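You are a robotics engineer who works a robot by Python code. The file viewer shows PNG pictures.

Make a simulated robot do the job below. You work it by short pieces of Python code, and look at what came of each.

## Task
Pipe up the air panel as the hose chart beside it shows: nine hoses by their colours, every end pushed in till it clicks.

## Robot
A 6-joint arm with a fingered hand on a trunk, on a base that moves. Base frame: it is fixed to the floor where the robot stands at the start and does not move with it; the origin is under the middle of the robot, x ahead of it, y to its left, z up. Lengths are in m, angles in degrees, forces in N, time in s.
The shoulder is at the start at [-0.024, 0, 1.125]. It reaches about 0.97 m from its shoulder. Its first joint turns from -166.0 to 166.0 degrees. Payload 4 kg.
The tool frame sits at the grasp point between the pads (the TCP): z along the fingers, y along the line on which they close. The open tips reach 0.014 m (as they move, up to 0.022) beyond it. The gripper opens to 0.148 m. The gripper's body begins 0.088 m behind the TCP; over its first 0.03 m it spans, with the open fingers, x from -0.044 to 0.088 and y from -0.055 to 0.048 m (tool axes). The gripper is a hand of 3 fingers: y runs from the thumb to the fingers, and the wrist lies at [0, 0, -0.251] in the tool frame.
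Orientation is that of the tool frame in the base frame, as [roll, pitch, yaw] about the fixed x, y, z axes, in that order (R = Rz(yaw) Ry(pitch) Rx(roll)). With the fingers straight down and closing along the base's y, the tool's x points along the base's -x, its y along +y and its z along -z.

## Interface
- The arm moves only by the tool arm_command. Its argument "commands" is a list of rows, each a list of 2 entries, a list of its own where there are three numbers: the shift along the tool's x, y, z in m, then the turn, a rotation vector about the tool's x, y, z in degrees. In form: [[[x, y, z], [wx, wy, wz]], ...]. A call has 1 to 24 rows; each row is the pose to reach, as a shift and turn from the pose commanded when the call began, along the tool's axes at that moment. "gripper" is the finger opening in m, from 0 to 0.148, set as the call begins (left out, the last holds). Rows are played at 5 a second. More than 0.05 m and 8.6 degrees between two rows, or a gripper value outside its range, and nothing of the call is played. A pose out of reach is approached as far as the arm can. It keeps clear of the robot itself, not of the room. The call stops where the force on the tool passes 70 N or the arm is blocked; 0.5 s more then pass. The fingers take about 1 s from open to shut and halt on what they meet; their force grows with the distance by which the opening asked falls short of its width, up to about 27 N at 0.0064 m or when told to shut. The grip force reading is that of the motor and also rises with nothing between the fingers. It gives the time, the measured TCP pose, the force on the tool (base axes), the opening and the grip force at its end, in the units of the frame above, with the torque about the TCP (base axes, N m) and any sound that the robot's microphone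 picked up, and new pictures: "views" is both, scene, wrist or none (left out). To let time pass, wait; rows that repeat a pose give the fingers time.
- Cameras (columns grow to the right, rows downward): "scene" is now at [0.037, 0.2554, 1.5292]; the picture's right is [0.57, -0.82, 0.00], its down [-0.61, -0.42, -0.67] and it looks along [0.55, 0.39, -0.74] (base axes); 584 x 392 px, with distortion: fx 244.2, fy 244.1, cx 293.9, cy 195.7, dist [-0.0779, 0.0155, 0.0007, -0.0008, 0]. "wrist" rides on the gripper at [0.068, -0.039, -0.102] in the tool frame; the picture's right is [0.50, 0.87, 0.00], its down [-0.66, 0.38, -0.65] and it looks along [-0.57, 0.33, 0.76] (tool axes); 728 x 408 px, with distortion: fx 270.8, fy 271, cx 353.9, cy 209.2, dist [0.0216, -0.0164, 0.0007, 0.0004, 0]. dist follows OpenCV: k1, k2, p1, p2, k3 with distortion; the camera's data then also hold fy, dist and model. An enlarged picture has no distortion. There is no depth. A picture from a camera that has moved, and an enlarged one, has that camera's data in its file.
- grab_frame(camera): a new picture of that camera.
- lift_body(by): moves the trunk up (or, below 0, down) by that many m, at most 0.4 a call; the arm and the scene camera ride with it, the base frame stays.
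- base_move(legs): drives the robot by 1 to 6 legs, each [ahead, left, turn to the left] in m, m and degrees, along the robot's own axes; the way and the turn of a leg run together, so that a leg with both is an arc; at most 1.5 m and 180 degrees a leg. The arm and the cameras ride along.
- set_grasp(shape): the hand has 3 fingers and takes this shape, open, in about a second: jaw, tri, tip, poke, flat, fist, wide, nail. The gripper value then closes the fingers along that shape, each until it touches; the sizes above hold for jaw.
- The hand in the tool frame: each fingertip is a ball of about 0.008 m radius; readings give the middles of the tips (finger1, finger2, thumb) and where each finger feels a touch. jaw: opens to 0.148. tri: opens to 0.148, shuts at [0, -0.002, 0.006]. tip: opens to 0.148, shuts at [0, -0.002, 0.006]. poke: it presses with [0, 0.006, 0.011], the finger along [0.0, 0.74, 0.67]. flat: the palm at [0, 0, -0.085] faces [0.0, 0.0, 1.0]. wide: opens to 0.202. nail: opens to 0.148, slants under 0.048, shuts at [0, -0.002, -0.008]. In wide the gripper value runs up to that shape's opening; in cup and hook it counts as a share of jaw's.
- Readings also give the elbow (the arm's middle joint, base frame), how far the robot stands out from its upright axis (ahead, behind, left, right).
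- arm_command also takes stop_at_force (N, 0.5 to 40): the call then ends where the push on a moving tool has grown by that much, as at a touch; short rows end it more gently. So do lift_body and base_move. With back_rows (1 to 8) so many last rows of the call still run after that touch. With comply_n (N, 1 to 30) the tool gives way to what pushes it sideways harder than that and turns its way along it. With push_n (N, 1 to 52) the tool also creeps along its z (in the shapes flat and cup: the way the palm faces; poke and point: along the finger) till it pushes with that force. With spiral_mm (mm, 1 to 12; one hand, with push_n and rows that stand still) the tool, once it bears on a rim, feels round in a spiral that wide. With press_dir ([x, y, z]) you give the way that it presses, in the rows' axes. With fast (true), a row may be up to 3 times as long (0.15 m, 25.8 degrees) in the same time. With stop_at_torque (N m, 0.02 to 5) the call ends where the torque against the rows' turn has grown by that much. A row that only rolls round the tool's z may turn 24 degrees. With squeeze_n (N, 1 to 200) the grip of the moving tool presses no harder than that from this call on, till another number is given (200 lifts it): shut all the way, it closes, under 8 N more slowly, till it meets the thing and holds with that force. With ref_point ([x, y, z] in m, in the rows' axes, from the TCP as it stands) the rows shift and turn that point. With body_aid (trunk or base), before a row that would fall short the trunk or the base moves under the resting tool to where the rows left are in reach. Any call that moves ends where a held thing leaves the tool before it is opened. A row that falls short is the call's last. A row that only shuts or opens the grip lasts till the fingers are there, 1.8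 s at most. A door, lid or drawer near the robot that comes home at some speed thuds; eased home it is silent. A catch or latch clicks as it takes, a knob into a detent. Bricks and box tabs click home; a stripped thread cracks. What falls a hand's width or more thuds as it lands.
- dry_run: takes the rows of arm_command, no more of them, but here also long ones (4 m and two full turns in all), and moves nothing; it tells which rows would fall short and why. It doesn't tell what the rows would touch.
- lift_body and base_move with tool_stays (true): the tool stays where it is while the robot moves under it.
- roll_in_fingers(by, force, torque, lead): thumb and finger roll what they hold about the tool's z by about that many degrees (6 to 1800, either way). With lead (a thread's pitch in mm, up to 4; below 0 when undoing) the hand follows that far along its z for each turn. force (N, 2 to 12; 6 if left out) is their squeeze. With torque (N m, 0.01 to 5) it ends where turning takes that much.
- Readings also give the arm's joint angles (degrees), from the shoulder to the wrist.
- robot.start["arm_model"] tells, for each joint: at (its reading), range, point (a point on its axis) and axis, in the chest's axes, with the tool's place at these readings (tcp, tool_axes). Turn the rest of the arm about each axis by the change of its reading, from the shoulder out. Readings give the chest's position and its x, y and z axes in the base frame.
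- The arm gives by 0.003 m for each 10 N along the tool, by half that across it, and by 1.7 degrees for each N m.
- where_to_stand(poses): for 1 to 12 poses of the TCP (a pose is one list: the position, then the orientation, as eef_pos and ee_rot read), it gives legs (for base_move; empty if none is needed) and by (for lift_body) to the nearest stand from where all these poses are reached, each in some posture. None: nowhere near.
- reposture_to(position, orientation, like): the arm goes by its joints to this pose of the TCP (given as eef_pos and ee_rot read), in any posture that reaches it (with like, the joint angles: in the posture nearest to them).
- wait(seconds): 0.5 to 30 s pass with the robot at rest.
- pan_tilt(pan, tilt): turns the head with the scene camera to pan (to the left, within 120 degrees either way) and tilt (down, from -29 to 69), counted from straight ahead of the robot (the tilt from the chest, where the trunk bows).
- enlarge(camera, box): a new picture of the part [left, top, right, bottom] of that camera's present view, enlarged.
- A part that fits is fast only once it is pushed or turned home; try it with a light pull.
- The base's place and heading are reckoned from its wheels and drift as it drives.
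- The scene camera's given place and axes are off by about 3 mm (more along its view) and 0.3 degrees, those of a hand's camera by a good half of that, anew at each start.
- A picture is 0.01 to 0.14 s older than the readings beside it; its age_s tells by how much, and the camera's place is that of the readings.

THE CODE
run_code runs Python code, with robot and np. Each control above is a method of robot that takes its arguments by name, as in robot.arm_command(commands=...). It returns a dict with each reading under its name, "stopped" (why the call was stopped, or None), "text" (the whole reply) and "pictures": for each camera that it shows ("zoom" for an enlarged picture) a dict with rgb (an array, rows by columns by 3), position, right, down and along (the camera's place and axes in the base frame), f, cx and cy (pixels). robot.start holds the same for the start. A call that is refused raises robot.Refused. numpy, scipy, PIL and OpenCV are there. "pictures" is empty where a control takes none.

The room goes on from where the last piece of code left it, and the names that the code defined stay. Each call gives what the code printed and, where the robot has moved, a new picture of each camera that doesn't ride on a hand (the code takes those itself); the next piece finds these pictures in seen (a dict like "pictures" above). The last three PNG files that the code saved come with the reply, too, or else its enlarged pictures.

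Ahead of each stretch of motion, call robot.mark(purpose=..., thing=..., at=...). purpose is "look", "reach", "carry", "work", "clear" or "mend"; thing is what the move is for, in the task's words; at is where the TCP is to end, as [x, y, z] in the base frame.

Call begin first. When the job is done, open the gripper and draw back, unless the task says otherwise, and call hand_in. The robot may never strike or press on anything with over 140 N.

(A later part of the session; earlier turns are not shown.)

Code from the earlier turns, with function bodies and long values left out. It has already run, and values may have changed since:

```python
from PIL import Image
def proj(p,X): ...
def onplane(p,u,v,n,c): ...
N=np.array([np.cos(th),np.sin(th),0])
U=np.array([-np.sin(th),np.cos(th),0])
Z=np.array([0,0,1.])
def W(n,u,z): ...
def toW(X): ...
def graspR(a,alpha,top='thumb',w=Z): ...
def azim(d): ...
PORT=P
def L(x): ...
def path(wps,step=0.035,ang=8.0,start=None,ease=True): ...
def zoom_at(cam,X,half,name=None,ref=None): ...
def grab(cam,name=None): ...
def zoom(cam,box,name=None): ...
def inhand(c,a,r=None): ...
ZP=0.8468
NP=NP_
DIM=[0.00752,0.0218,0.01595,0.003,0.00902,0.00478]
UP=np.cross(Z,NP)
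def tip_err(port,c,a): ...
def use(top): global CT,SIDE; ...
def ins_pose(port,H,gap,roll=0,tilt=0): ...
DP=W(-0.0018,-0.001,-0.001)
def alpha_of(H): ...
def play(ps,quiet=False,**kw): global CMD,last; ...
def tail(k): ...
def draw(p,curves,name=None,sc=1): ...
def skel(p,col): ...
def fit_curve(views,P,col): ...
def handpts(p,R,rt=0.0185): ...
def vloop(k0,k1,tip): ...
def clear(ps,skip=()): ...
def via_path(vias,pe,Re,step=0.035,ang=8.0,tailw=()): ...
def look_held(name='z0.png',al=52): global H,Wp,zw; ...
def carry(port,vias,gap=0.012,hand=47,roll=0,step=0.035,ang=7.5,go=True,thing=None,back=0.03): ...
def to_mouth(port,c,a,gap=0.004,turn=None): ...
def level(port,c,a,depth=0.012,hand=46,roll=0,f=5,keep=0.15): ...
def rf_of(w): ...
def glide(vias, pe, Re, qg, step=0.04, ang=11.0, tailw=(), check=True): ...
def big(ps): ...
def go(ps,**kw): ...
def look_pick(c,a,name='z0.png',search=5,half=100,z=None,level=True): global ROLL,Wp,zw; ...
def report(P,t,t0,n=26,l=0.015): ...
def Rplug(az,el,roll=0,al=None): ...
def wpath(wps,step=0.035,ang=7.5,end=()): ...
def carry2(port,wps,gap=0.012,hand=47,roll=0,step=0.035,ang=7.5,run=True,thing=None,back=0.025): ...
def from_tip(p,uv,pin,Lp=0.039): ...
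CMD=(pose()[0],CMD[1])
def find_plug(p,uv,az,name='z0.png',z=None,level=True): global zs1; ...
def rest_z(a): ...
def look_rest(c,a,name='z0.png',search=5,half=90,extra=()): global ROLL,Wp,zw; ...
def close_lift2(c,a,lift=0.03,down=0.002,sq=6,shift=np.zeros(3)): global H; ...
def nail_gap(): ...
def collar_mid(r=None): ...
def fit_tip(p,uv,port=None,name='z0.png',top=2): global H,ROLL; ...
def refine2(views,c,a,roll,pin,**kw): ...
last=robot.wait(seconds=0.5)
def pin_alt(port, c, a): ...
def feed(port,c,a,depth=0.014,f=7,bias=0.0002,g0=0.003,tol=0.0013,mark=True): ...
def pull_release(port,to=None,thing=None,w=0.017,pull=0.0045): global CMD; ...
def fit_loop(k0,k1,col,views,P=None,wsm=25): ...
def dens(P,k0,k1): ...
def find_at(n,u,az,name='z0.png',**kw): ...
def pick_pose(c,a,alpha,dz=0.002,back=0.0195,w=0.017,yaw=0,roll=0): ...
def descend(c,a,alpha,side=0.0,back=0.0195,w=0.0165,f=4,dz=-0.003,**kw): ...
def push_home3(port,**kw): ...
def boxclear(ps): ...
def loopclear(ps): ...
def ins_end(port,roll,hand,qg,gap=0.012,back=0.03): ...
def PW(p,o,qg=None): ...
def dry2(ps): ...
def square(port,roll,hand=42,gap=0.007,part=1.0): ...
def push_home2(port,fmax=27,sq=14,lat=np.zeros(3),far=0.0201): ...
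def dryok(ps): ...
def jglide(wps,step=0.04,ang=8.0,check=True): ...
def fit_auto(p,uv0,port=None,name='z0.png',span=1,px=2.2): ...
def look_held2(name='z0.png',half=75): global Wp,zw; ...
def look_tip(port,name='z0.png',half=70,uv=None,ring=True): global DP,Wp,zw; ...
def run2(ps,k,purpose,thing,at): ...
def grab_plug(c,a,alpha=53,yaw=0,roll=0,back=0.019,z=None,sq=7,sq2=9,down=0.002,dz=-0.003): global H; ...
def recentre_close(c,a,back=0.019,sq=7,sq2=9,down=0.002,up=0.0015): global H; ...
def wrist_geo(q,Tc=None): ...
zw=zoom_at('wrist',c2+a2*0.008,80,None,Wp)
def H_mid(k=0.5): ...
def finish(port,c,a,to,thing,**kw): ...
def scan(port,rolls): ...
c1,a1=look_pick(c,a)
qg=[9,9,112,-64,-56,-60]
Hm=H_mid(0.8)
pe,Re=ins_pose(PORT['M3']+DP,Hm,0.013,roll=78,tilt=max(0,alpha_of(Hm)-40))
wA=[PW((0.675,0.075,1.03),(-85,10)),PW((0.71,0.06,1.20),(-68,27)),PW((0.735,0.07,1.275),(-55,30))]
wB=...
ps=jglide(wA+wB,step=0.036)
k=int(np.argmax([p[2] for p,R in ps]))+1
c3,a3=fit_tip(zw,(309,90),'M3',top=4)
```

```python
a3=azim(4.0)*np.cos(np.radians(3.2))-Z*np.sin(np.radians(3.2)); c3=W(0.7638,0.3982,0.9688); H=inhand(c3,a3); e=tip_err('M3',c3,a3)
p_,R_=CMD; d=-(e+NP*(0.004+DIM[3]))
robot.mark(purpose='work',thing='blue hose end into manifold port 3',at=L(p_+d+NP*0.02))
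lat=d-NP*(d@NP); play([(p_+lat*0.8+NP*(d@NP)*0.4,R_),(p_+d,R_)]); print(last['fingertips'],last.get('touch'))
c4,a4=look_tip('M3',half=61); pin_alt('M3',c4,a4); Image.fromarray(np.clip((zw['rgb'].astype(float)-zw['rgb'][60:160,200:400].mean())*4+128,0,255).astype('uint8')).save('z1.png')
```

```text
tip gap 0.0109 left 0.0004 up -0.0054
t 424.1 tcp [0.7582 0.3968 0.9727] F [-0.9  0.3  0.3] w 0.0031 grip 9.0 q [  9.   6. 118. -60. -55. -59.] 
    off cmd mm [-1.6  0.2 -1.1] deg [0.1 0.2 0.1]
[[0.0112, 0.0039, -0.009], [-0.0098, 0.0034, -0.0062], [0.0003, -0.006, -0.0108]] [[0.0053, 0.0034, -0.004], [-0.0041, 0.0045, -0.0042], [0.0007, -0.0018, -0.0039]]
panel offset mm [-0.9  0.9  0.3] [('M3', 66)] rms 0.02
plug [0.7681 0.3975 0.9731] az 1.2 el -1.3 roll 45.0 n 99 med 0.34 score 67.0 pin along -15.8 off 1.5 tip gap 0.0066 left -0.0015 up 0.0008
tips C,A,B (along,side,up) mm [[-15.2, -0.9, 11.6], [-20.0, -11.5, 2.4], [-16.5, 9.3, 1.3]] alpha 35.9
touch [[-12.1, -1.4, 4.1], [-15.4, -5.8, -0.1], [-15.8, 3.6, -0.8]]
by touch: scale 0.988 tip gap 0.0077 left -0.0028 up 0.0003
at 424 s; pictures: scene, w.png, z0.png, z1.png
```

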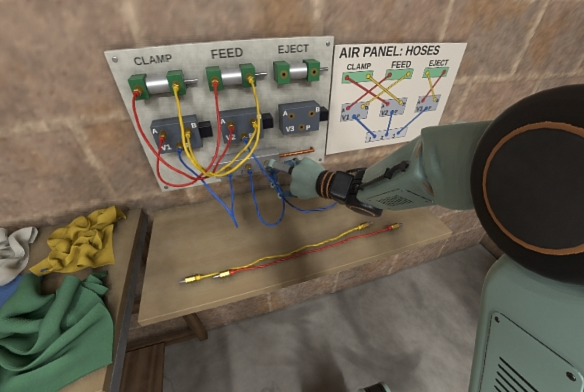

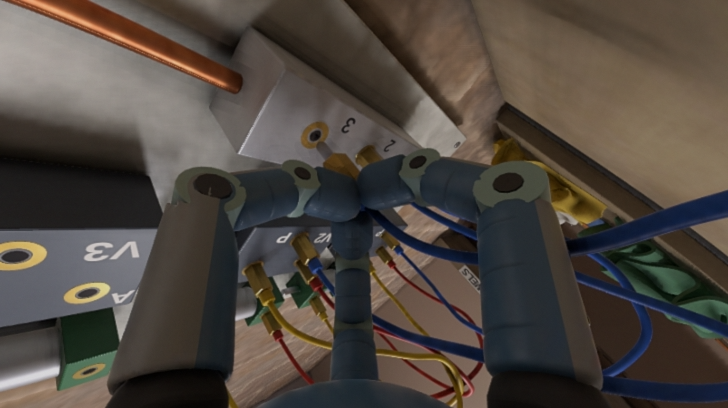

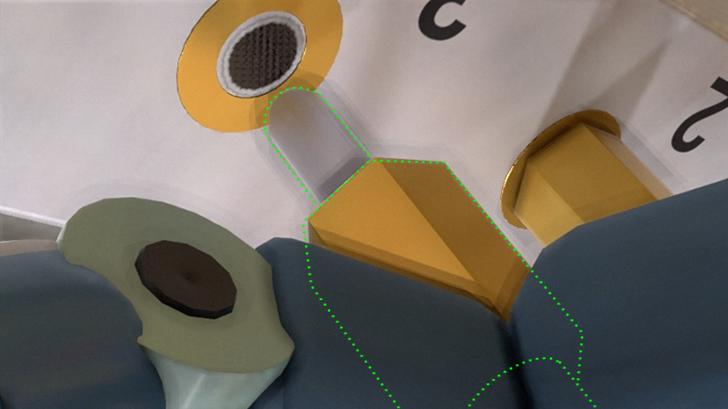

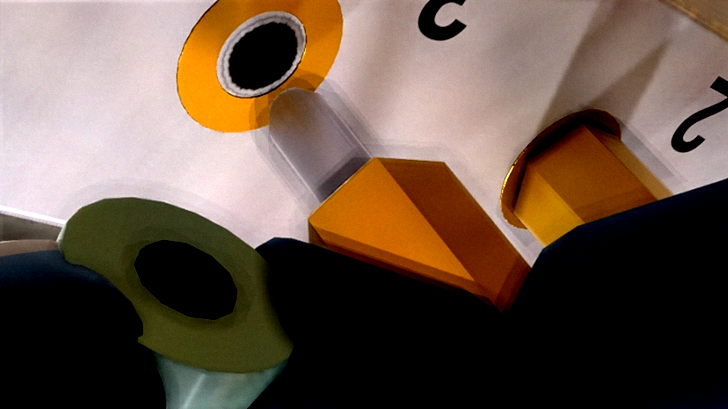

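```python
c4b=c4+W(-0.0004,-0.0004,-0.0002); H=inhand(c4b,a4)
ok=finish('M3',c4b,a4,W(0.73,0.325,1.0),'blue hose end in manifold port 3')
Sp=grab('scene'); zq=zoom('scene',[150,90,450,291],'z2.png'); Wp=grab('wrist','w.png')
```

```text
tip gap 0.0031 left -0.0005 up 0.0019
t 426.8 tcp [0.7738 0.3996 0.9699] F [-0.2 -0.7  0.3] w 0.0025 grip 9.1 q [  9.   8. 115. -60. -54. -58.] | stopped in row 7: the force on the tool changed by as much a
    off cmd mm [-0.2  0.6 -2.1] deg [0.1 0.2 0.1]
tip gap -0.0086 left 0.001 up -0.0022
[[0.0117, 0.004, -0.0066], [-0.0098, 0.0034, -0.0062], [0.0, -0.0066, -0.0109]] [[0.0055, 0.0035, -0.0049], [-0.004, 0.004, -0.0028], [0.0008, -0.0027, -0.004]]
collar off axis mm [-0.  -0.9 -2.2]
t 428.7 tcp [0.7805 0.3992 0.9711] F [-8.1 -2.6 -1.1] w 0.0025 grip 14.0 q [  9.   8. 114. -61. -53. -58.] | stopped in row 7: the force on the tool changed by as much a
   !! heard: snap
    off cmd mm [-0.  -0.3 -2.2] deg [-0.1  0.2 -0. ]
touch vs port [[-0.0254, 0.0007, -0.007], [-0.0246, 0.0026, 0.0032], [-0.0257, -0.003, -0.0012]] [[0.0112, 0.005, -0.0068], [-0.0105, 0.005, -0.0082], [0.0, -0.0051, -0.0111]]
t 429.8 tcp [0.7767 0.3995 0.9714] F [ 6.8 -2.5 -1.5] w 0.0012 grip 14.2 q [  8.   8. 115. -60. -53. -58.] 
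    off cmd mm [ 4.5 -0.1 -1.9] deg [ 0.2  0.2 -0. ]
pull N 6.8 touch [[-0.029, -0.0007, -0.0047], [-0.0272, 0.0024, 0.0028], [-0.0272, -0.0038, -0.0017]]
t 431.4 tcp [0.7321 0.3259 0.9997] F [-0.1 -0.6 -0.3] w 0.0215 grip 0.0 q [ 21.   3. 118. -71. -62. -51.] 
    off cmd mm [ 2.1  0.9 -0.3] deg [0.1 0.2 0.1]
at 431 s; pictures: scene, z1.png, z2.png, w.png
```

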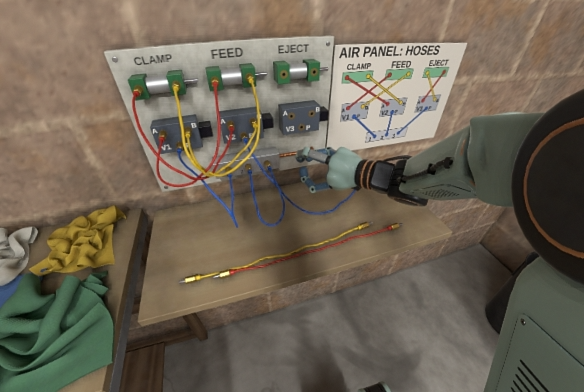

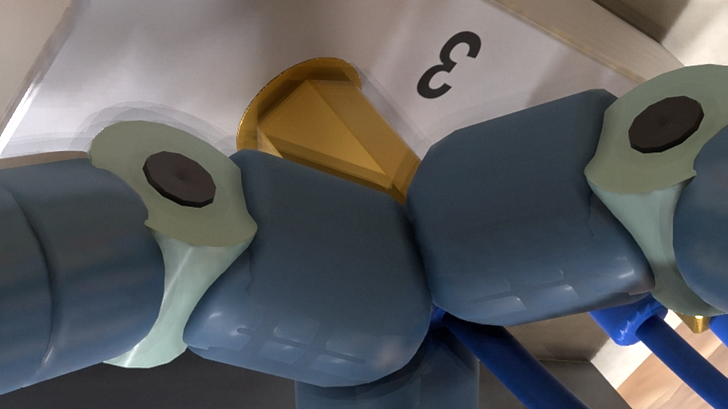

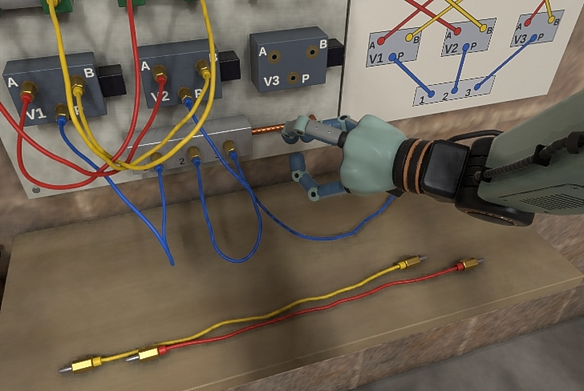

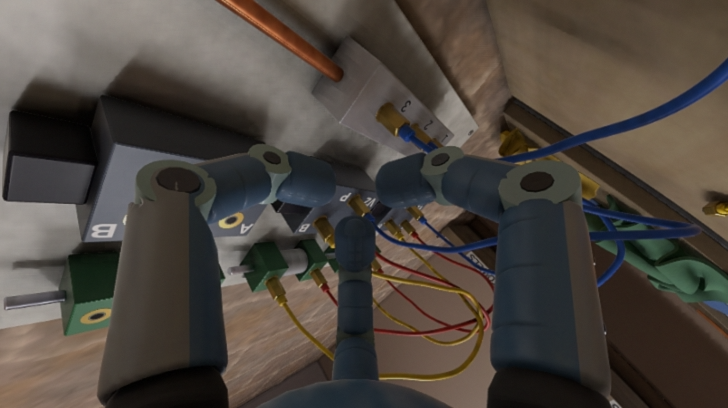

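```python
import inspect
Sp=grab('scene')
from PIL import Image
Image.fromarray(Sp['rgb']).save('s0.png')
```

```text
at 431 s; pictures: s0.png
```

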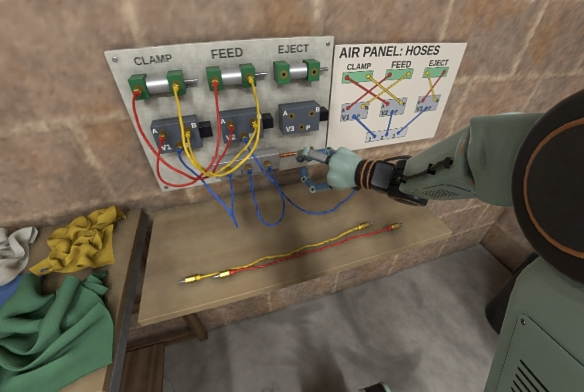

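```python
Wp=grab('wrist','w.png')
z=robot.enlarge(camera='scene',box=[240,110,440,244])['pictures']['zoom']
Image.fromarray(z['rgb']).save('z0.png')
z2=robot.enlarge(camera='scene',box=[325,30,485,150])['pictures']['zoom']
Image.fromarray(z2['rgb']).save('z1.png')
for nu in [(0.78,0.09),(0.78,0.11),(0.77,0.08),(0.75,0.15)]:
    P=W(nu[0],nu[1],ZP); print(nu,proj(Wp,P),proj(z,P))
print(last['text'])
```

```text
(0.78, 0.09) [518.6933 603.5376] [353.3176 213.9074]
(0.78, 0.11) [501.7111 633.1634] [337.6491 217.2277]
(0.77, 0.08) [508.4446 562.6404] [365.7869 217.322 ]
(0.75, 0.15) [406.7516 654.1127] [318.8118 240.1553]
clock: 431.4
eef_pos: [0.6459, 0.4744, 0.9997]
ee_rot: [-143.5, 77.6, -94.3]
ft_force: [0.0, -0.6, -0.3]
moment: [0.02, 0.0, -0.01]
gripper_width: 0.0215
grasp_force: 0.0
shape: nail
fingertips: [[0.0169, 0.0096, -0.0086], [-0.0161, 0.0083, -0.0087], [-0.0005, -0.0196, -0.0079]]
joint angles: [21.1, 2.7, 0.0, 117.8, -70.8, -62.5, -51.0]
elbow: [0.2088, 0.3462, 1.2516]
joints allow a turn about the tool's z of: [220.0, -120.0]
trunk travel left (down, up): [-0.057, 0.26]
robot x, y, heading: [0.0929, 0.3428, 12.0]
stands out: [0.593, 0.315, 0.356, 0.26]
chest position: [0.0439, 0.3309, 0.9087]
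chest axes: [[0.9506, 0.2043, -0.2338], [-0.2101, 0.9777, 0.0], [0.2286, 0.0492, 0.9723]]
head pan, tilt: [-17.9, 40.0]
at 431 s; pictures: w.png, z0.png, z1.png
```

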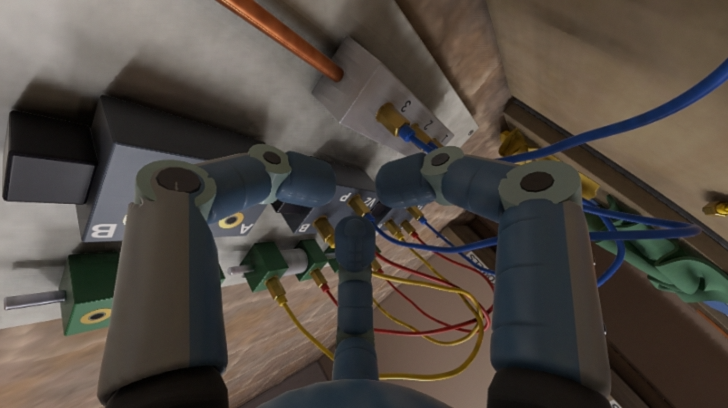

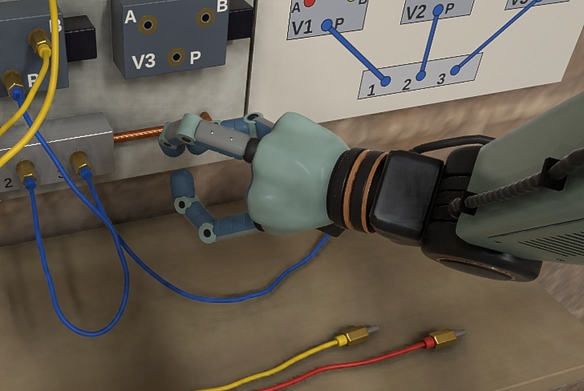

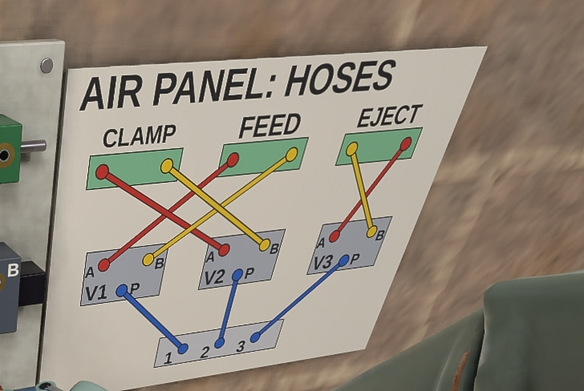

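```python
for uv in [(200,298),(230,300),(260,295),(280,280),(305,262),(320,247),(330,236)]:
    print(uv,toW(onplane(z,uv[0],uv[1],Z,0.843)).round(3))
zz=robot.enlarge(camera='scene',box=[330,150,410,204])['pictures']['zoom']
Image.fromarray(zz['rgb']).save('z0.png')
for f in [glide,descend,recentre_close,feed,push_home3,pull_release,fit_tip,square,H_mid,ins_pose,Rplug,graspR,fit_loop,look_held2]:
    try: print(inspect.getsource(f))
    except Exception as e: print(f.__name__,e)
```

```text
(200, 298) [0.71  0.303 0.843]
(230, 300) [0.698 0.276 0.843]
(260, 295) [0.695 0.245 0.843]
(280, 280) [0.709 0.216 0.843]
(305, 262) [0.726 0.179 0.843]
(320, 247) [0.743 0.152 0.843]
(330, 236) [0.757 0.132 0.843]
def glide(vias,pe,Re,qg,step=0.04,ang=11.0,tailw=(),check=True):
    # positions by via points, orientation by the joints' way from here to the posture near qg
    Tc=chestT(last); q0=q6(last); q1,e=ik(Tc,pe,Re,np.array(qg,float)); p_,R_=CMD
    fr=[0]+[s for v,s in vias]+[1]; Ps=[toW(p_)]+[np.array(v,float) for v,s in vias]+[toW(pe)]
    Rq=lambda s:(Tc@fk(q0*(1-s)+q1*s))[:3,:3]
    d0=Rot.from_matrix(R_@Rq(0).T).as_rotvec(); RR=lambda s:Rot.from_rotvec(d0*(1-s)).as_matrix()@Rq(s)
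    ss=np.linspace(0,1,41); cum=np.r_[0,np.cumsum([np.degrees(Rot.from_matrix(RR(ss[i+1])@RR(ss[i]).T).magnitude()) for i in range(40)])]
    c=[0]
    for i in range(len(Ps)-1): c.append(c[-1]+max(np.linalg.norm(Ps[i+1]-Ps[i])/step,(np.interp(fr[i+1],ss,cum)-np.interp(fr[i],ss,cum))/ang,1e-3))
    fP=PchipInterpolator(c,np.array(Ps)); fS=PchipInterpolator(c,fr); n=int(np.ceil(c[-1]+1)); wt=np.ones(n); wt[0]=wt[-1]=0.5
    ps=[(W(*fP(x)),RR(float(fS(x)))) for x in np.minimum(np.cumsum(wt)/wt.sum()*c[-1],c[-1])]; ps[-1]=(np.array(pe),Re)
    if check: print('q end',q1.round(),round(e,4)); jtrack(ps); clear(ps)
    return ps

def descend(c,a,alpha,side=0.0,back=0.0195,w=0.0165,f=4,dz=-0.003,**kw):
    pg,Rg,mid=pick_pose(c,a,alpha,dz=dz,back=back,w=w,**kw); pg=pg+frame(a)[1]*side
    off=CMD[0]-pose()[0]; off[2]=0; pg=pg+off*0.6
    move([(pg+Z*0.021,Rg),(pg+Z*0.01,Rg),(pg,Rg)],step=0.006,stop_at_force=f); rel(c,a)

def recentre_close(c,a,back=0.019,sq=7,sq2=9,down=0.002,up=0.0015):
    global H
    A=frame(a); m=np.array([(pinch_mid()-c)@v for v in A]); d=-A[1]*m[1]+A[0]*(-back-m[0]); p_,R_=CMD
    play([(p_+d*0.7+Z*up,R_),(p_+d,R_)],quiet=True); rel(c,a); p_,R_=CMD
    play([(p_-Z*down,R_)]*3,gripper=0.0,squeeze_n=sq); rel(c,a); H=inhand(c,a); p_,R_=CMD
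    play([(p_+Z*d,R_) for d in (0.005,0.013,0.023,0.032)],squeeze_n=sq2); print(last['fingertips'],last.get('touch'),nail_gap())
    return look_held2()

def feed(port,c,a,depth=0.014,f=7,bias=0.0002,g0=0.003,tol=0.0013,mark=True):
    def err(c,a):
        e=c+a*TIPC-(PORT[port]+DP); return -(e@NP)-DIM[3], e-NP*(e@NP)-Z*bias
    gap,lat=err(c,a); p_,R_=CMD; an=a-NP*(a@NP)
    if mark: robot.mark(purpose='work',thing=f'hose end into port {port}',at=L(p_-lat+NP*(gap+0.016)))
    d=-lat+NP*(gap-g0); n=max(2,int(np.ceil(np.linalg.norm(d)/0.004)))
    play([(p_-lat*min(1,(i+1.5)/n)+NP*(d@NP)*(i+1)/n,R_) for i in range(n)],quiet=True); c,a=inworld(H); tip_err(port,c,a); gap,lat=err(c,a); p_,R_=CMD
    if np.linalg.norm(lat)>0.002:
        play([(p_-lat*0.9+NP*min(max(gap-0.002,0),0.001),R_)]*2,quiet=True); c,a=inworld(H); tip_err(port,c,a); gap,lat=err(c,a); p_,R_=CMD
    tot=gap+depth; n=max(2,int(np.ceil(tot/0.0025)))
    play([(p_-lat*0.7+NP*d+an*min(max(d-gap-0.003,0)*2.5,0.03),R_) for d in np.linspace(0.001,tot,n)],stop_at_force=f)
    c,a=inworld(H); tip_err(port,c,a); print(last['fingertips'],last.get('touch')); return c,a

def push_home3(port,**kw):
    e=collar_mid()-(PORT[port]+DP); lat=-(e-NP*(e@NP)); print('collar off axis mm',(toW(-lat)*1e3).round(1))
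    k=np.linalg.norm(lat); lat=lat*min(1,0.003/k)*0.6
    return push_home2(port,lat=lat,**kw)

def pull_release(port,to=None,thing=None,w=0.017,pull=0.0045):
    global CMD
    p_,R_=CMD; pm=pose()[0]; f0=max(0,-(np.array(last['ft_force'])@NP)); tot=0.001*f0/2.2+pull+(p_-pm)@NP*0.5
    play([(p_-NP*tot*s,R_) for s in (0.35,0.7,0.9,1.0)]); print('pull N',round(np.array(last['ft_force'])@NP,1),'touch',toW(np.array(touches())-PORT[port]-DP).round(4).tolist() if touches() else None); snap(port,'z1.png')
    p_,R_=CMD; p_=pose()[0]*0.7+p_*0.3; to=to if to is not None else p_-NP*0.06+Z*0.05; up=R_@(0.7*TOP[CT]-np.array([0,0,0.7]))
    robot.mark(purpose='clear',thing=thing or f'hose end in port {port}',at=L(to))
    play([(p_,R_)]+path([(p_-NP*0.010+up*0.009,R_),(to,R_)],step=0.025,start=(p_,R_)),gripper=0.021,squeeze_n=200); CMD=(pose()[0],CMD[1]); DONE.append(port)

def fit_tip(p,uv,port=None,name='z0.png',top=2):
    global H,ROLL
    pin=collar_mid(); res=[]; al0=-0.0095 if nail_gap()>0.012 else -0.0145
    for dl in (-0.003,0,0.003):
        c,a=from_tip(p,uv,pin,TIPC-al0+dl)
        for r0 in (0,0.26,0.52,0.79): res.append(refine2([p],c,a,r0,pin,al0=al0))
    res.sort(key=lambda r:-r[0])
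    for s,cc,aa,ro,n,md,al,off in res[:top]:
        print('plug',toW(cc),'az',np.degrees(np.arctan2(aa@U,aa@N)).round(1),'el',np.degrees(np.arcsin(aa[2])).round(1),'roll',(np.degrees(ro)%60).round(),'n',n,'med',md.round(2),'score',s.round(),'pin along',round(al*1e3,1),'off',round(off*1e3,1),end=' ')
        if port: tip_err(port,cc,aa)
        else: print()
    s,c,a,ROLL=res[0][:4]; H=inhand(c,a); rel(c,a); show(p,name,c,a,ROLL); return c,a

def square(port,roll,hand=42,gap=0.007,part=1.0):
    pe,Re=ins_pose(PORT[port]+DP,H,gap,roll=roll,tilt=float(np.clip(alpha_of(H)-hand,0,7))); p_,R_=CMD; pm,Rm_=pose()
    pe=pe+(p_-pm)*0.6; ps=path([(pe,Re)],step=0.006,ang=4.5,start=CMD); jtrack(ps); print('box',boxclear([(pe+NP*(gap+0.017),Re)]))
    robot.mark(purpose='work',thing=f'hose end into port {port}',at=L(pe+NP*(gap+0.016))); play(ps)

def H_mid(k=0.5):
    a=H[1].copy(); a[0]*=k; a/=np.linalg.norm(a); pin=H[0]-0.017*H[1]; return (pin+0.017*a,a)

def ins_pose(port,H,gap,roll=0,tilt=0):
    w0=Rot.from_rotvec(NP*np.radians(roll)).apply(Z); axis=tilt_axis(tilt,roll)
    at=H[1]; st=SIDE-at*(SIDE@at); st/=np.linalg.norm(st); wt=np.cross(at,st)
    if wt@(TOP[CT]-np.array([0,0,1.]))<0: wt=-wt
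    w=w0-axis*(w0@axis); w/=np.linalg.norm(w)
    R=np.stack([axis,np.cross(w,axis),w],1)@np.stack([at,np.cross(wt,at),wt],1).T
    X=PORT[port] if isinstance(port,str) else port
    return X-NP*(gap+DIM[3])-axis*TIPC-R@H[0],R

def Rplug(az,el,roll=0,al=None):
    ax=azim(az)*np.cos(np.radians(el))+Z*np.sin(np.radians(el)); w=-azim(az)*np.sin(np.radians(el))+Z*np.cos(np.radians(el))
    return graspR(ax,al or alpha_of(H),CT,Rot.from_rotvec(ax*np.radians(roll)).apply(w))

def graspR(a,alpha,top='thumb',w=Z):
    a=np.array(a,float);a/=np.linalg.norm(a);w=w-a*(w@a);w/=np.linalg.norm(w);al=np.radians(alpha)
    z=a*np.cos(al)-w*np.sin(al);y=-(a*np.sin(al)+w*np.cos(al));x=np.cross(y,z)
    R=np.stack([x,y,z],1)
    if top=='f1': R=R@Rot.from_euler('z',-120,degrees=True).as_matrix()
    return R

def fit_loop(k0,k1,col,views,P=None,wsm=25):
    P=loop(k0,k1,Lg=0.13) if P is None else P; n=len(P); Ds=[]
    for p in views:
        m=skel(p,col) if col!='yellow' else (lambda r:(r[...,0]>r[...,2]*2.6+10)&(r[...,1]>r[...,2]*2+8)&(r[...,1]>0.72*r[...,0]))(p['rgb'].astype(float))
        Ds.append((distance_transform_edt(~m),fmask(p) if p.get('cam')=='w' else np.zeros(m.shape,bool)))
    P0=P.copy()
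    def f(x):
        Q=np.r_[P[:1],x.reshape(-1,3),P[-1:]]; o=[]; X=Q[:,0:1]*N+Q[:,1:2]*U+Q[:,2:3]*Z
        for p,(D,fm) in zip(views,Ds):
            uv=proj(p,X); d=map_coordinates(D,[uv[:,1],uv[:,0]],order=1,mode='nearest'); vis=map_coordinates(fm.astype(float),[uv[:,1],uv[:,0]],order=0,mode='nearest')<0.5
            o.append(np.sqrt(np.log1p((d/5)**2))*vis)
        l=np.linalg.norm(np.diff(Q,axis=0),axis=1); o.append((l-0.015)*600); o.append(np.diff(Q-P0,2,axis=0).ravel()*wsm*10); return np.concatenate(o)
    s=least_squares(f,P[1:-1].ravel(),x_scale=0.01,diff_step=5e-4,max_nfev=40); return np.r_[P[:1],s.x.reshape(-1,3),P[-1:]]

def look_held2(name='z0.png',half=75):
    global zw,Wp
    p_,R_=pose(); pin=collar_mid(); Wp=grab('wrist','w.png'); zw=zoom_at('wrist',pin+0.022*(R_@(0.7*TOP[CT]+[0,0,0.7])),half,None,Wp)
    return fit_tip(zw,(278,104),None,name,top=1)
at 431 s; pictures: z0.png
```

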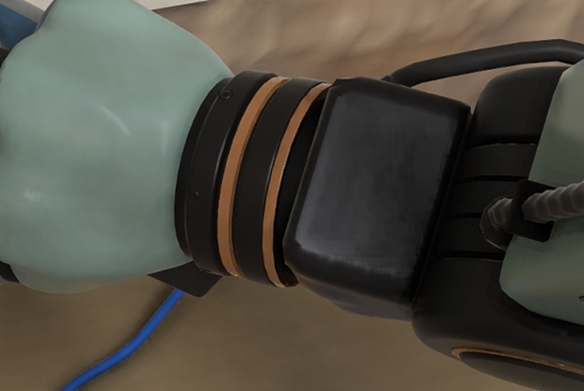

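```python
c=W(0.782,0.092,ZP); a=azim(-55)
pg,Rg,mid=pick_pose(c,a,53,yaw=0)
ps=jglide([(W(0.72,0.25,1.05),graspR(azim(-20),30,CT),[0,-8,110,-70,22,-90]),(pg+Z*0.085-a*0.01,Rg,[0,15,85,-45,60,-85])],ang=8.3,step=0.04)
print(len(ps)); dryok(ps[:24]); print([toW(p).round(3).tolist() for p,R in ps]); print(jglide.Q.round())
```

```text
wp [0.72 0.25 1.05] [  -2.  -13.  113.  -67.   21. -104.] 0.0
  wp [0.772 0.107 0.932] [  10.   15.   81.  -32.   48. -117.] 0.0
rows 17 j5 [-59.0, -52.0, -45.0, -38.0, -30.0, -22.0, -13.0, -4.0, 5.0, 14.0, 23.0, 31.0, 36.0, 40.0, 44.0, 47.0, 48.0] box 0.047 {'V1P-M1': 0.16, 'V1B-FR': 0.084, 'V1A-FL': 0.142, 'V2P-M2': 0.069, 'V2A-CL': 0.125, 'V2B-CR': 0.086}
17
every row is in reach
[[0.731, 0.326, 1.004], [0.729, 0.325, 1.013], [0.727, 0.323, 1.021], [0.725, 0.32, 1.029], [0.724, 0.316, 1.035], [0.722, 0.309, 1.041], [0.721, 0.301, 1.045], [0.721, 0.291, 1.048], [0.72, 0.278, 1.049], [0.72, 0.263, 1.05], [0.72, 0.245, 1.049], [0.727, 0.218, 1.033], [0.737, 0.192, 1.011], [0.748, 0.166, 0.988], [0.758, 0.139, 0.963], [0.768, 0.116, 0.941], [0.772, 0.107, 0.932]]
[[  20.    1.  119.  -70.  -59.  -54.]
 [  19.   -3.  120.  -70.  -52.  -58.]
 [  17.   -6.  120.  -70.  -45.  -63.]
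 [  15.   -9.  121.  -70.  -38.  -68.]
 [  12.  -12.  121.  -70.  -30.  -73.]
 [  10.  -13.  120.  -70.  -22.  -79.]
 [   7.  -15.  120.  -69.  -13.  -84.]
 [   4.  -15.  119.  -69.   -4.  -90.]
 [   1.  -15.  117.  -68.    5.  -95.]
 [  -1.  -14.  115.  -67.   14. -100.]
 [  -3.  -12.  112.  -66.   23. -105.]
 [  -2.   -8.  107.  -61.   31. -109.]
 [   0.   -3.  102.  -54.   36. -112.]
 [   3.    2.   96.  -48.   40. -114.]
 [   6.    8.   90.  -41.   44. -115.]
 [   9.   13.   84.  -35.   47. -116.]
 [  10.   15.   81.  -32.   48. -117.]]
at 431 s; pictures: scene
```

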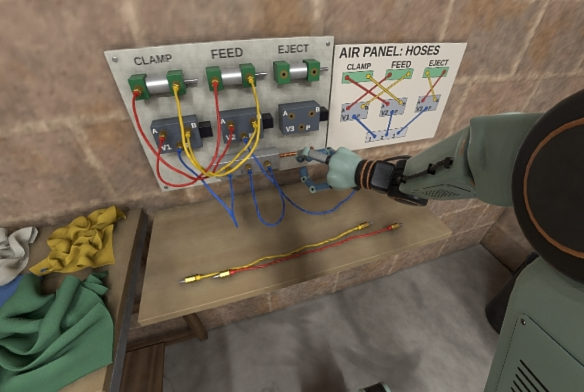

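```python
robot.mark(purpose='reach',thing='free end of the blue hose from manifold port 3',at=L(pg))
play(ps,gripper=0.017)
Wp=grab('wrist','w.png')
zw=zoom_at('wrist',c,140,None,Wp); Image.fromarray(zw['rgb']).save('z0.png')
```

```text
t 435.4 tcp [0.7728 0.1067 0.9332] F [0.6 0.5 0.6] w 0.0166 grip 0.0 q [  10.   15.   81.  -32.   48. -117.] 
    off cmd mm [ 1.2 -0.1  0.8] deg [-0.1  0.2  0. ]
at 435 s; pictures: scene, w.png, z0.png
```

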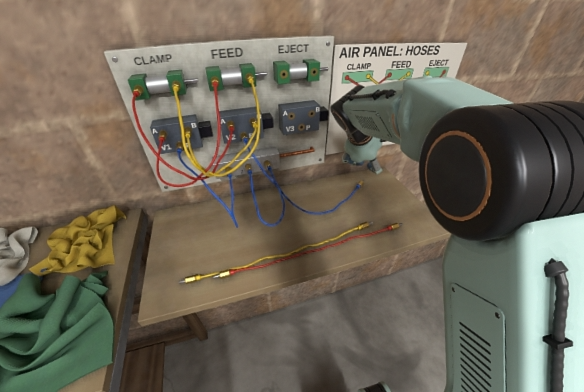

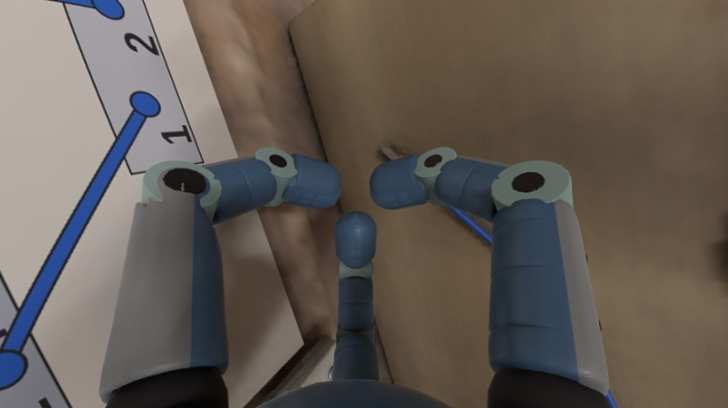

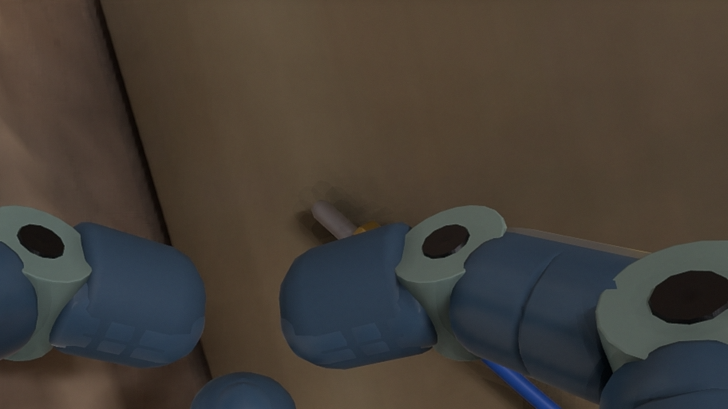

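```python
Sp=grab('scene')
zs=zoom_at('scene',W(0.785,0.10,ZP),25,None,Sp); Image.fromarray(zs['rgb']).save('z1.png')
print(toW(onplane(zw,322,210,Z,ZP)),toW(onplane(zw,490,365,Z,ZP-0.003)))
c,a=find_at(0.785,0.10,-35,'z0.png'); print(toW(c),np.degrees(np.arctan2(a@U,a@N)))
```

```text
[0.7952 0.0902 0.8468] [0.7597 0.1435 0.8438]
plug [0.7832 0.108  0.8468] az -54.5 el 0.0 roll 13.0 n 119 med 0.52 score 75.0
[0.7832 0.108  0.8468] -54.54894812058408
at 435 s; pictures: z1.png, z0.png
```

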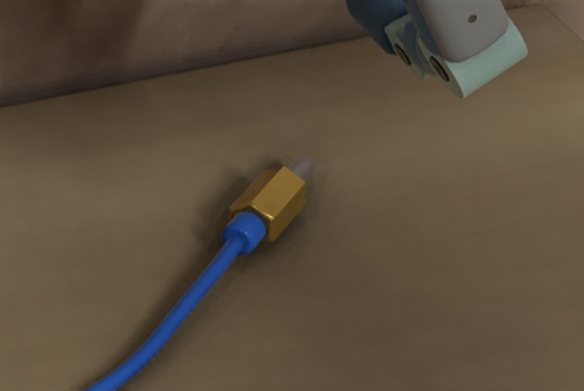

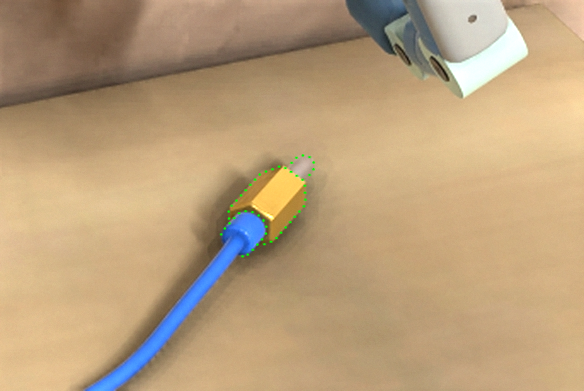

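```python
pg,Rg,mid=pick_pose(c,a,53,yaw=0)
ps=path([(pg+Z*0.055,Rg),(pg+Z*0.03,Rg)],step=0.02,start=CMD)
print(len(ps)); 
robot.mark(purpose='reach',thing='free end of the blue hose from manifold port 3',at=L(pg))
go(ps)
c1,a1=look_rest(c,a)
```

```text
4
t 436.7 tcp [0.7782 0.1157 0.8763] F [ 0.3 -0.1  0.9] w 0.0166 grip 0.1 q [   8.   18.   85.  -37.   42. -110.] 
    off cmd mm [-0.2  1.  -1.1] deg [-0.1  0.1  0.1]
plug [0.7825 0.1102 0.8472] az -54.4 el -0.4 roll 18.0 score 113.0
tips C,A,B (along,side,up) mm [[0.7, -0.7, 45.7], [-17.5, -14.7, 29.9], [-18.0, 14.0, 30.3]] alpha 52.6
touch [None, None, None]
at 437 s; pictures: scene, w.png, z0.png
```

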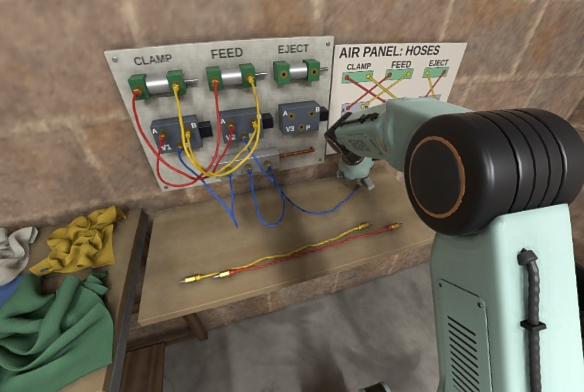

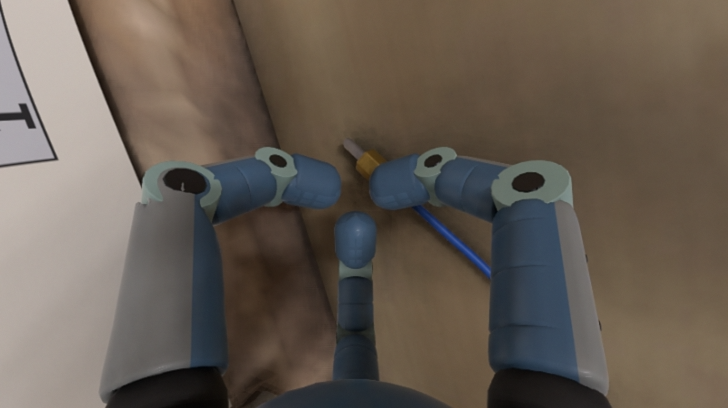

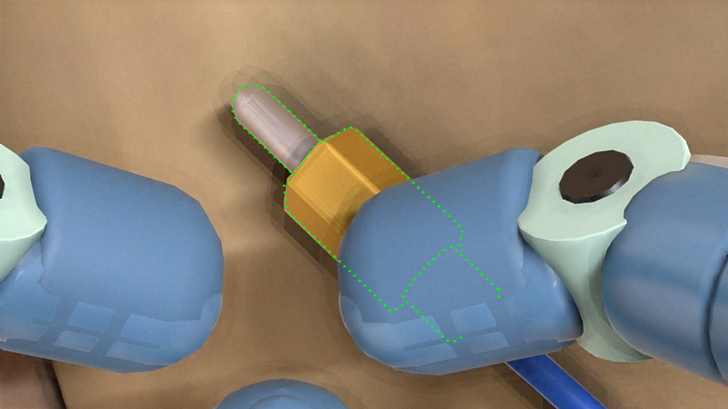

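```python
c2,a2,ok=grab_plug(c1,a1,alpha=53,yaw=0,back=0.019)
print(ok)
```

```text
t 438.8 tcp [0.7787 0.1138 0.8486] F [-0.2 -0.3  0.7] w 0.0163 grip 0.1 q [   9.   20.   87.  -38.   40. -108.] | stopped in row 7: the force on the tool changed by as much a
    off cmd mm [ 0.6 -2.   0. ] deg [ 0.2  0.1 -0.1]
tips C,A,B (along,side,up) mm [[2.9, -1.4, 17.9], [-15.5, -15.3, 2.3], [-15.9, 13.4, 2.7]] alpha 53.3
touch [None, [-29.2, -33.9, -6.8], [-29.2, 31.8, -7.6]]
plug [0.7822 0.1103 0.8472] az -54.1 el 0.0 roll 16.0 n 194 med 0.3 score 128.0
tips C,A,B (along,side,up) mm [[3.4, -1.2, 17.9], [-15.2, -15.1, 2.4], [-15.5, 13.6, 2.8]] alpha 53.7
touch [None, [-29.1, -33.6, -6.5], [-28.8, 32.1, -7.4]]
not closing [-0.0153 -0.0007  0.0026]
False
at 439 s; pictures: scene, w.png, z1.png
```

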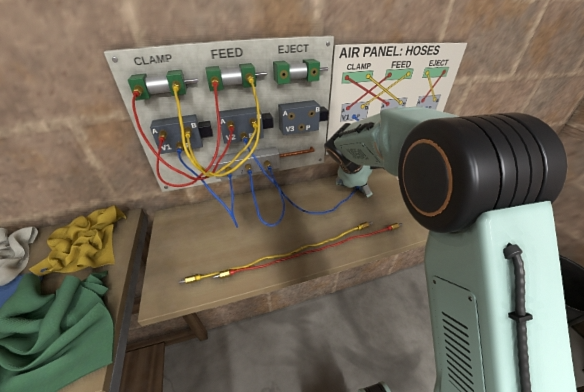

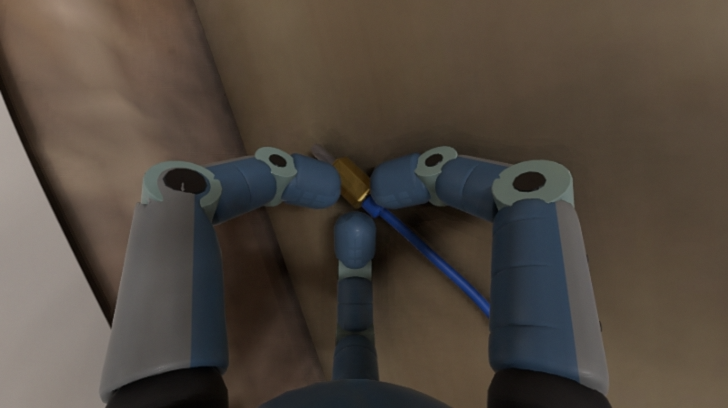

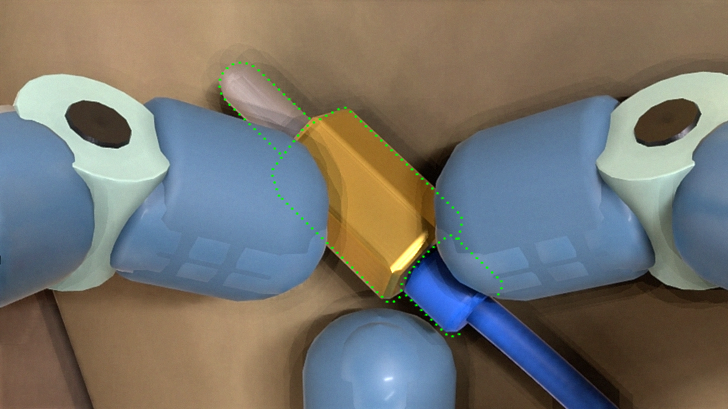

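```python
c3,a3=recentre_close(c2,a2,back=0.0185)
print(alpha_of(H),H)
```

```text
tips C,A,B (along,side,up) mm [[-1.6, 0.2, 18.4], [-20.3, -13.7, 2.9], [-20.5, 15.1, 3.3]] alpha 53.7
touch [None, [-33.3, -32.3, -6.6], [-32.9, 33.1, -6.8]]
t 440.8 tcp [0.7767 0.118  0.8478] F [-0.5 -0.1  3.4] w 0.0084 grip 6.4 q [   8.   20.   88.  -39.   39. -107.] 
    off cmd mm [-0.2 -0.9  1.2] deg [ 0.2  0.1 -0.1]
tips C,A,B (along,side,up) mm [[-5.1, -0.0, 14.5], [-18.3, -10.2, 4.0], [-17.4, 11.2, 4.7]] alpha 53.7
touch [[-5.8, 0.1, 6.1], [-14.4, -4.7, -0.3], [-16.2, 4.6, -1.7]]
t 442.1 tcp [0.7774 0.1177 0.8778] F [ 0.1 -0.6 -0.2] w 0.0073 grip 8.9 q [   8.   18.   85.  -36.   43. -111.] 
    off cmd mm [ 0.6 -1.1 -0.8] deg [ 0.3  0.2 -0.1]
[[0.0102, 0.0036, -0.0084], [-0.0111, 0.0041, -0.0081], [0.0002, -0.0095, -0.0115]] [[0.0042, 0.0049, -0.0028], [-0.0042, 0.0064, -0.0033], [0.001, -0.0028, -0.0046]] 0.00854751425854324
plug [0.786  0.1113 0.8777] az -52.5 el -9.7 roll 44.0 n 111 med 0.34 score 77.0 pin along -16.3 off 3.5 
tips C,A,B (along,side,up) mm [[-11.8, -3.1, 13.2], [-19.0, -12.8, 1.6], [-18.4, 8.5, 1.1]] alpha 44.1
touch [[-11.5, -3.9, 3.6], [-15.7, -6.9, -3.2], [-16.8, 1.5, -3.9]]
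44.13004798471577 (array([-0.0033, -0.0081,  0.0061]), array([-0.0338, -0.6955,  0.7178]))
at 442 s; pictures: scene, w.png, z0.png
```

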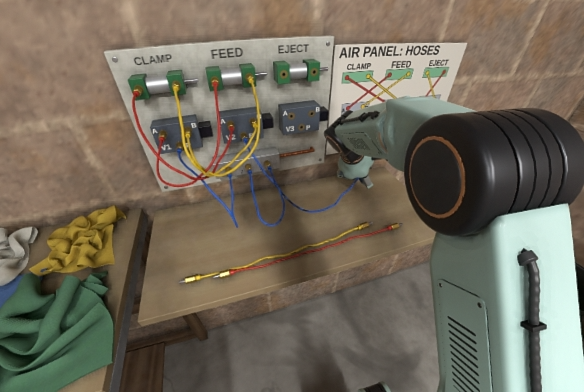

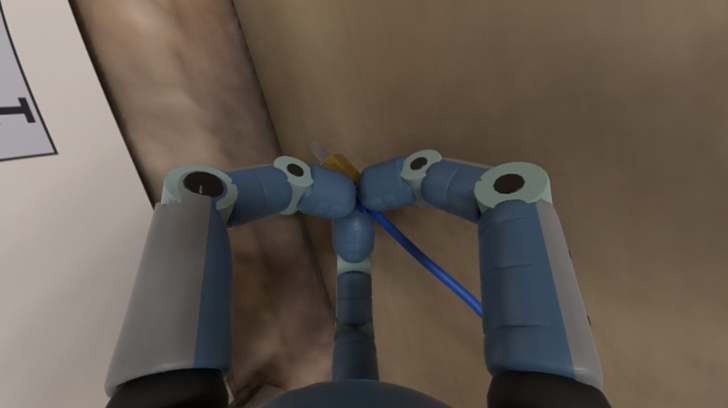

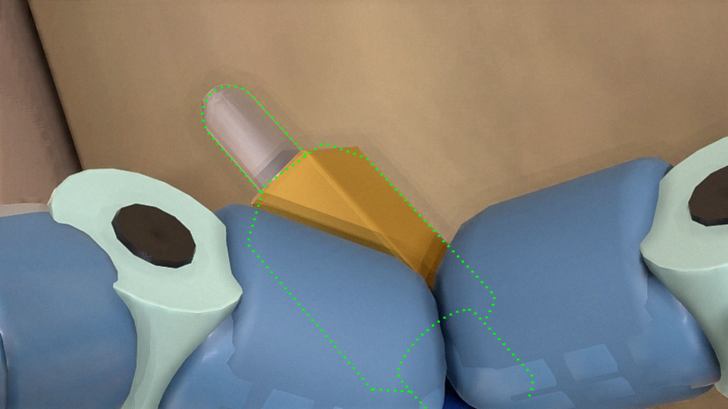

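```python
print(toW(PORT['M3']),toW(DP))
scan('V3P',[25,35,45,55])
qg=[18,1,96,-104,-46,-39]
E=ins_end('V3P',40,39,qg,back=0.016)
pe,Re=E[-1][:2]; print(toW(pe))
via=pe-UP*0.055-NP*0.03-Z*0.012
ps=jglide([PW((0.745,0.165,0.965),(-45,0),[0,5,95,-55,40,-95]),(via,E[0][1],[12,-2,98,-104,-40,-39])]+E)
print(len(ps)); print([toW(p).round(3).tolist() for p,R in ps]); print(jglide.Q.round()); dryok(ps[:24])
```

```text
[0.8024 0.3986 0.9715] [-0.0009  0.0009  0.0003]
V3P 25 box -0.0 {} [  12.   -2.   94. -129.  -34.  -31.] 0.0
V3P 35 box -0.0 {} [  15.   -1.   95. -115.  -40.  -37.] 0.0
V3P 45 box -0.0 {} [  18.    1.   97. -104.  -46.  -40.] 0.0
V3P 55 box -0.0 {} [ 20.   2.  98. -95. -52. -41.] 0.0
[0.7521 0.3055 1.0533]
  wp [0.745 0.165 0.965] [   3.    3.   98.  -49.   39. -106.] 0.0
  wp [0.722 0.251 1.041] [  27.   -5.  107. -104.  -49.  -48.] 0.0
  wp [0.736 0.306 1.053] [  18.   -7.  106. -107.  -41.  -41.] 0.0
  wp [0.752 0.306 1.053] [  17.   -5.  103. -108.  -40.  -40.] 0.0
rows 15 j5 [42.0, 42.0, 40.0, 34.0, 25.0, 15.0, 3.0, -8.0, -20.0, -31.0, -41.0, -49.0, -46.0, -41.0, -40.0] box 0.03 {'V1P-M1': 0.182, 'V1B-FR': 0.089, 'V1A-FL': 0.151, 'V2P-M2': 0.096, 'V2A-CL': 0.131, 'V2B-CR': 0.086}
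15
[[0.771, 0.127, 0.895], [0.759, 0.142, 0.927], [0.747, 0.16, 0.958], [0.74, 0.176, 0.979], [0.736, 0.185, 0.99], [0.733, 0.192, 0.998], [0.73, 0.198, 1.005], [0.728, 0.204, 1.012], [0.726, 0.21, 1.017], [0.724, 0.217, 1.023], [0.723, 0.227, 1.029], [0.722, 0.245, 1.039], [0.725, 0.28, 1.049], [0.738, 0.306, 1.053], [0.752, 0.306, 1.053]]
[[   7.   15.   88.  -38.   42. -110.]
 [   6.   10.   92.  -42.   42. -109.]
 [   4.    5.   96.  -47.   40. -107.]
 [   2.   -0.  102.  -54.   34. -103.]
 [   3.   -4.  108.  -61.   25.  -97.]
 [   6.   -7.  113.  -67.   15.  -91.]
 [  10.   -9.  116.  -73.    3.  -85.]
 [  15.  -10.  117.  -79.   -8.  -79.]
 [  20.  -10.  117.  -85.  -20.  -72.]
 [  24.   -9.  115.  -91.  -31.  -65.]
 [  26.   -7.  111.  -97.  -41.  -58.]
 [  27.   -5.  107. -103.  -49.  -50.]
 [  22.   -7.  107. -105.  -46.  -44.]
 [  17.   -7.  105. -107.  -41.  -41.]
 [  17.   -5.  103. -108.  -40.  -40.]]
every row is in reach
at 443 s; pictures: scene
```

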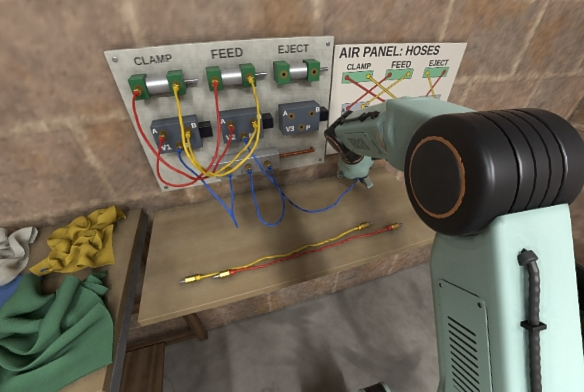

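```python
robot.mark(purpose='carry',thing='blue hose end to port P of valve V3',at=L(pe))
go(ps)
print(last['fingertips'],last.get('touch'),nail_gap())
c3,a3=look_tip('V3P'); c3b=pin_alt('V3P',c3,a3)
```

```text
t 446.3 tcp [0.7528 0.3048 1.0515] F [ 0.4  0.2 -0.2] w 0.0061 grip 8.8 q [  17.   -5.  103. -108.  -41.  -40.] 
    off cmd mm [ 0.7 -0.7 -1.8] deg [-0.   0.1  0. ]
[[0.0095, 0.0033, -0.008], [-0.01, 0.0041, -0.009], [0.0002, -0.008, -0.0108]] [[0.0042, 0.0036, -0.0042], [-0.0046, 0.0043, -0.0039], [0.0009, -0.0036, -0.0052]] 0.008832893070789433
panel offset mm [-1.4  0.4 -1.2] [('V3P', 70)] rms 0.02
plug [0.7639 0.3045 1.0531] az -2.6 el 4.2 roll 27.0 n 122 med 0.36 score 95.0 pin along -16.9 off 0.9 tip gap 0.0096 left -0.0006 up -0.0024
tips C,A,B (along,side,up) mm [[-13.5, -0.8, 12.8], [-19.8, -9.7, 2.7], [-20.0, 9.8, 2.8]] alpha 43.7
touch [[-12.5, -1.5, 5.7], [-17.0, -4.6, -0.2], [-16.7, 4.2, -0.9]]
by touch: scale 0.992 tip gap 0.0103 left -0.0014 up -0.0022
at 446 s; pictures: scene, w.png, z0.png
```

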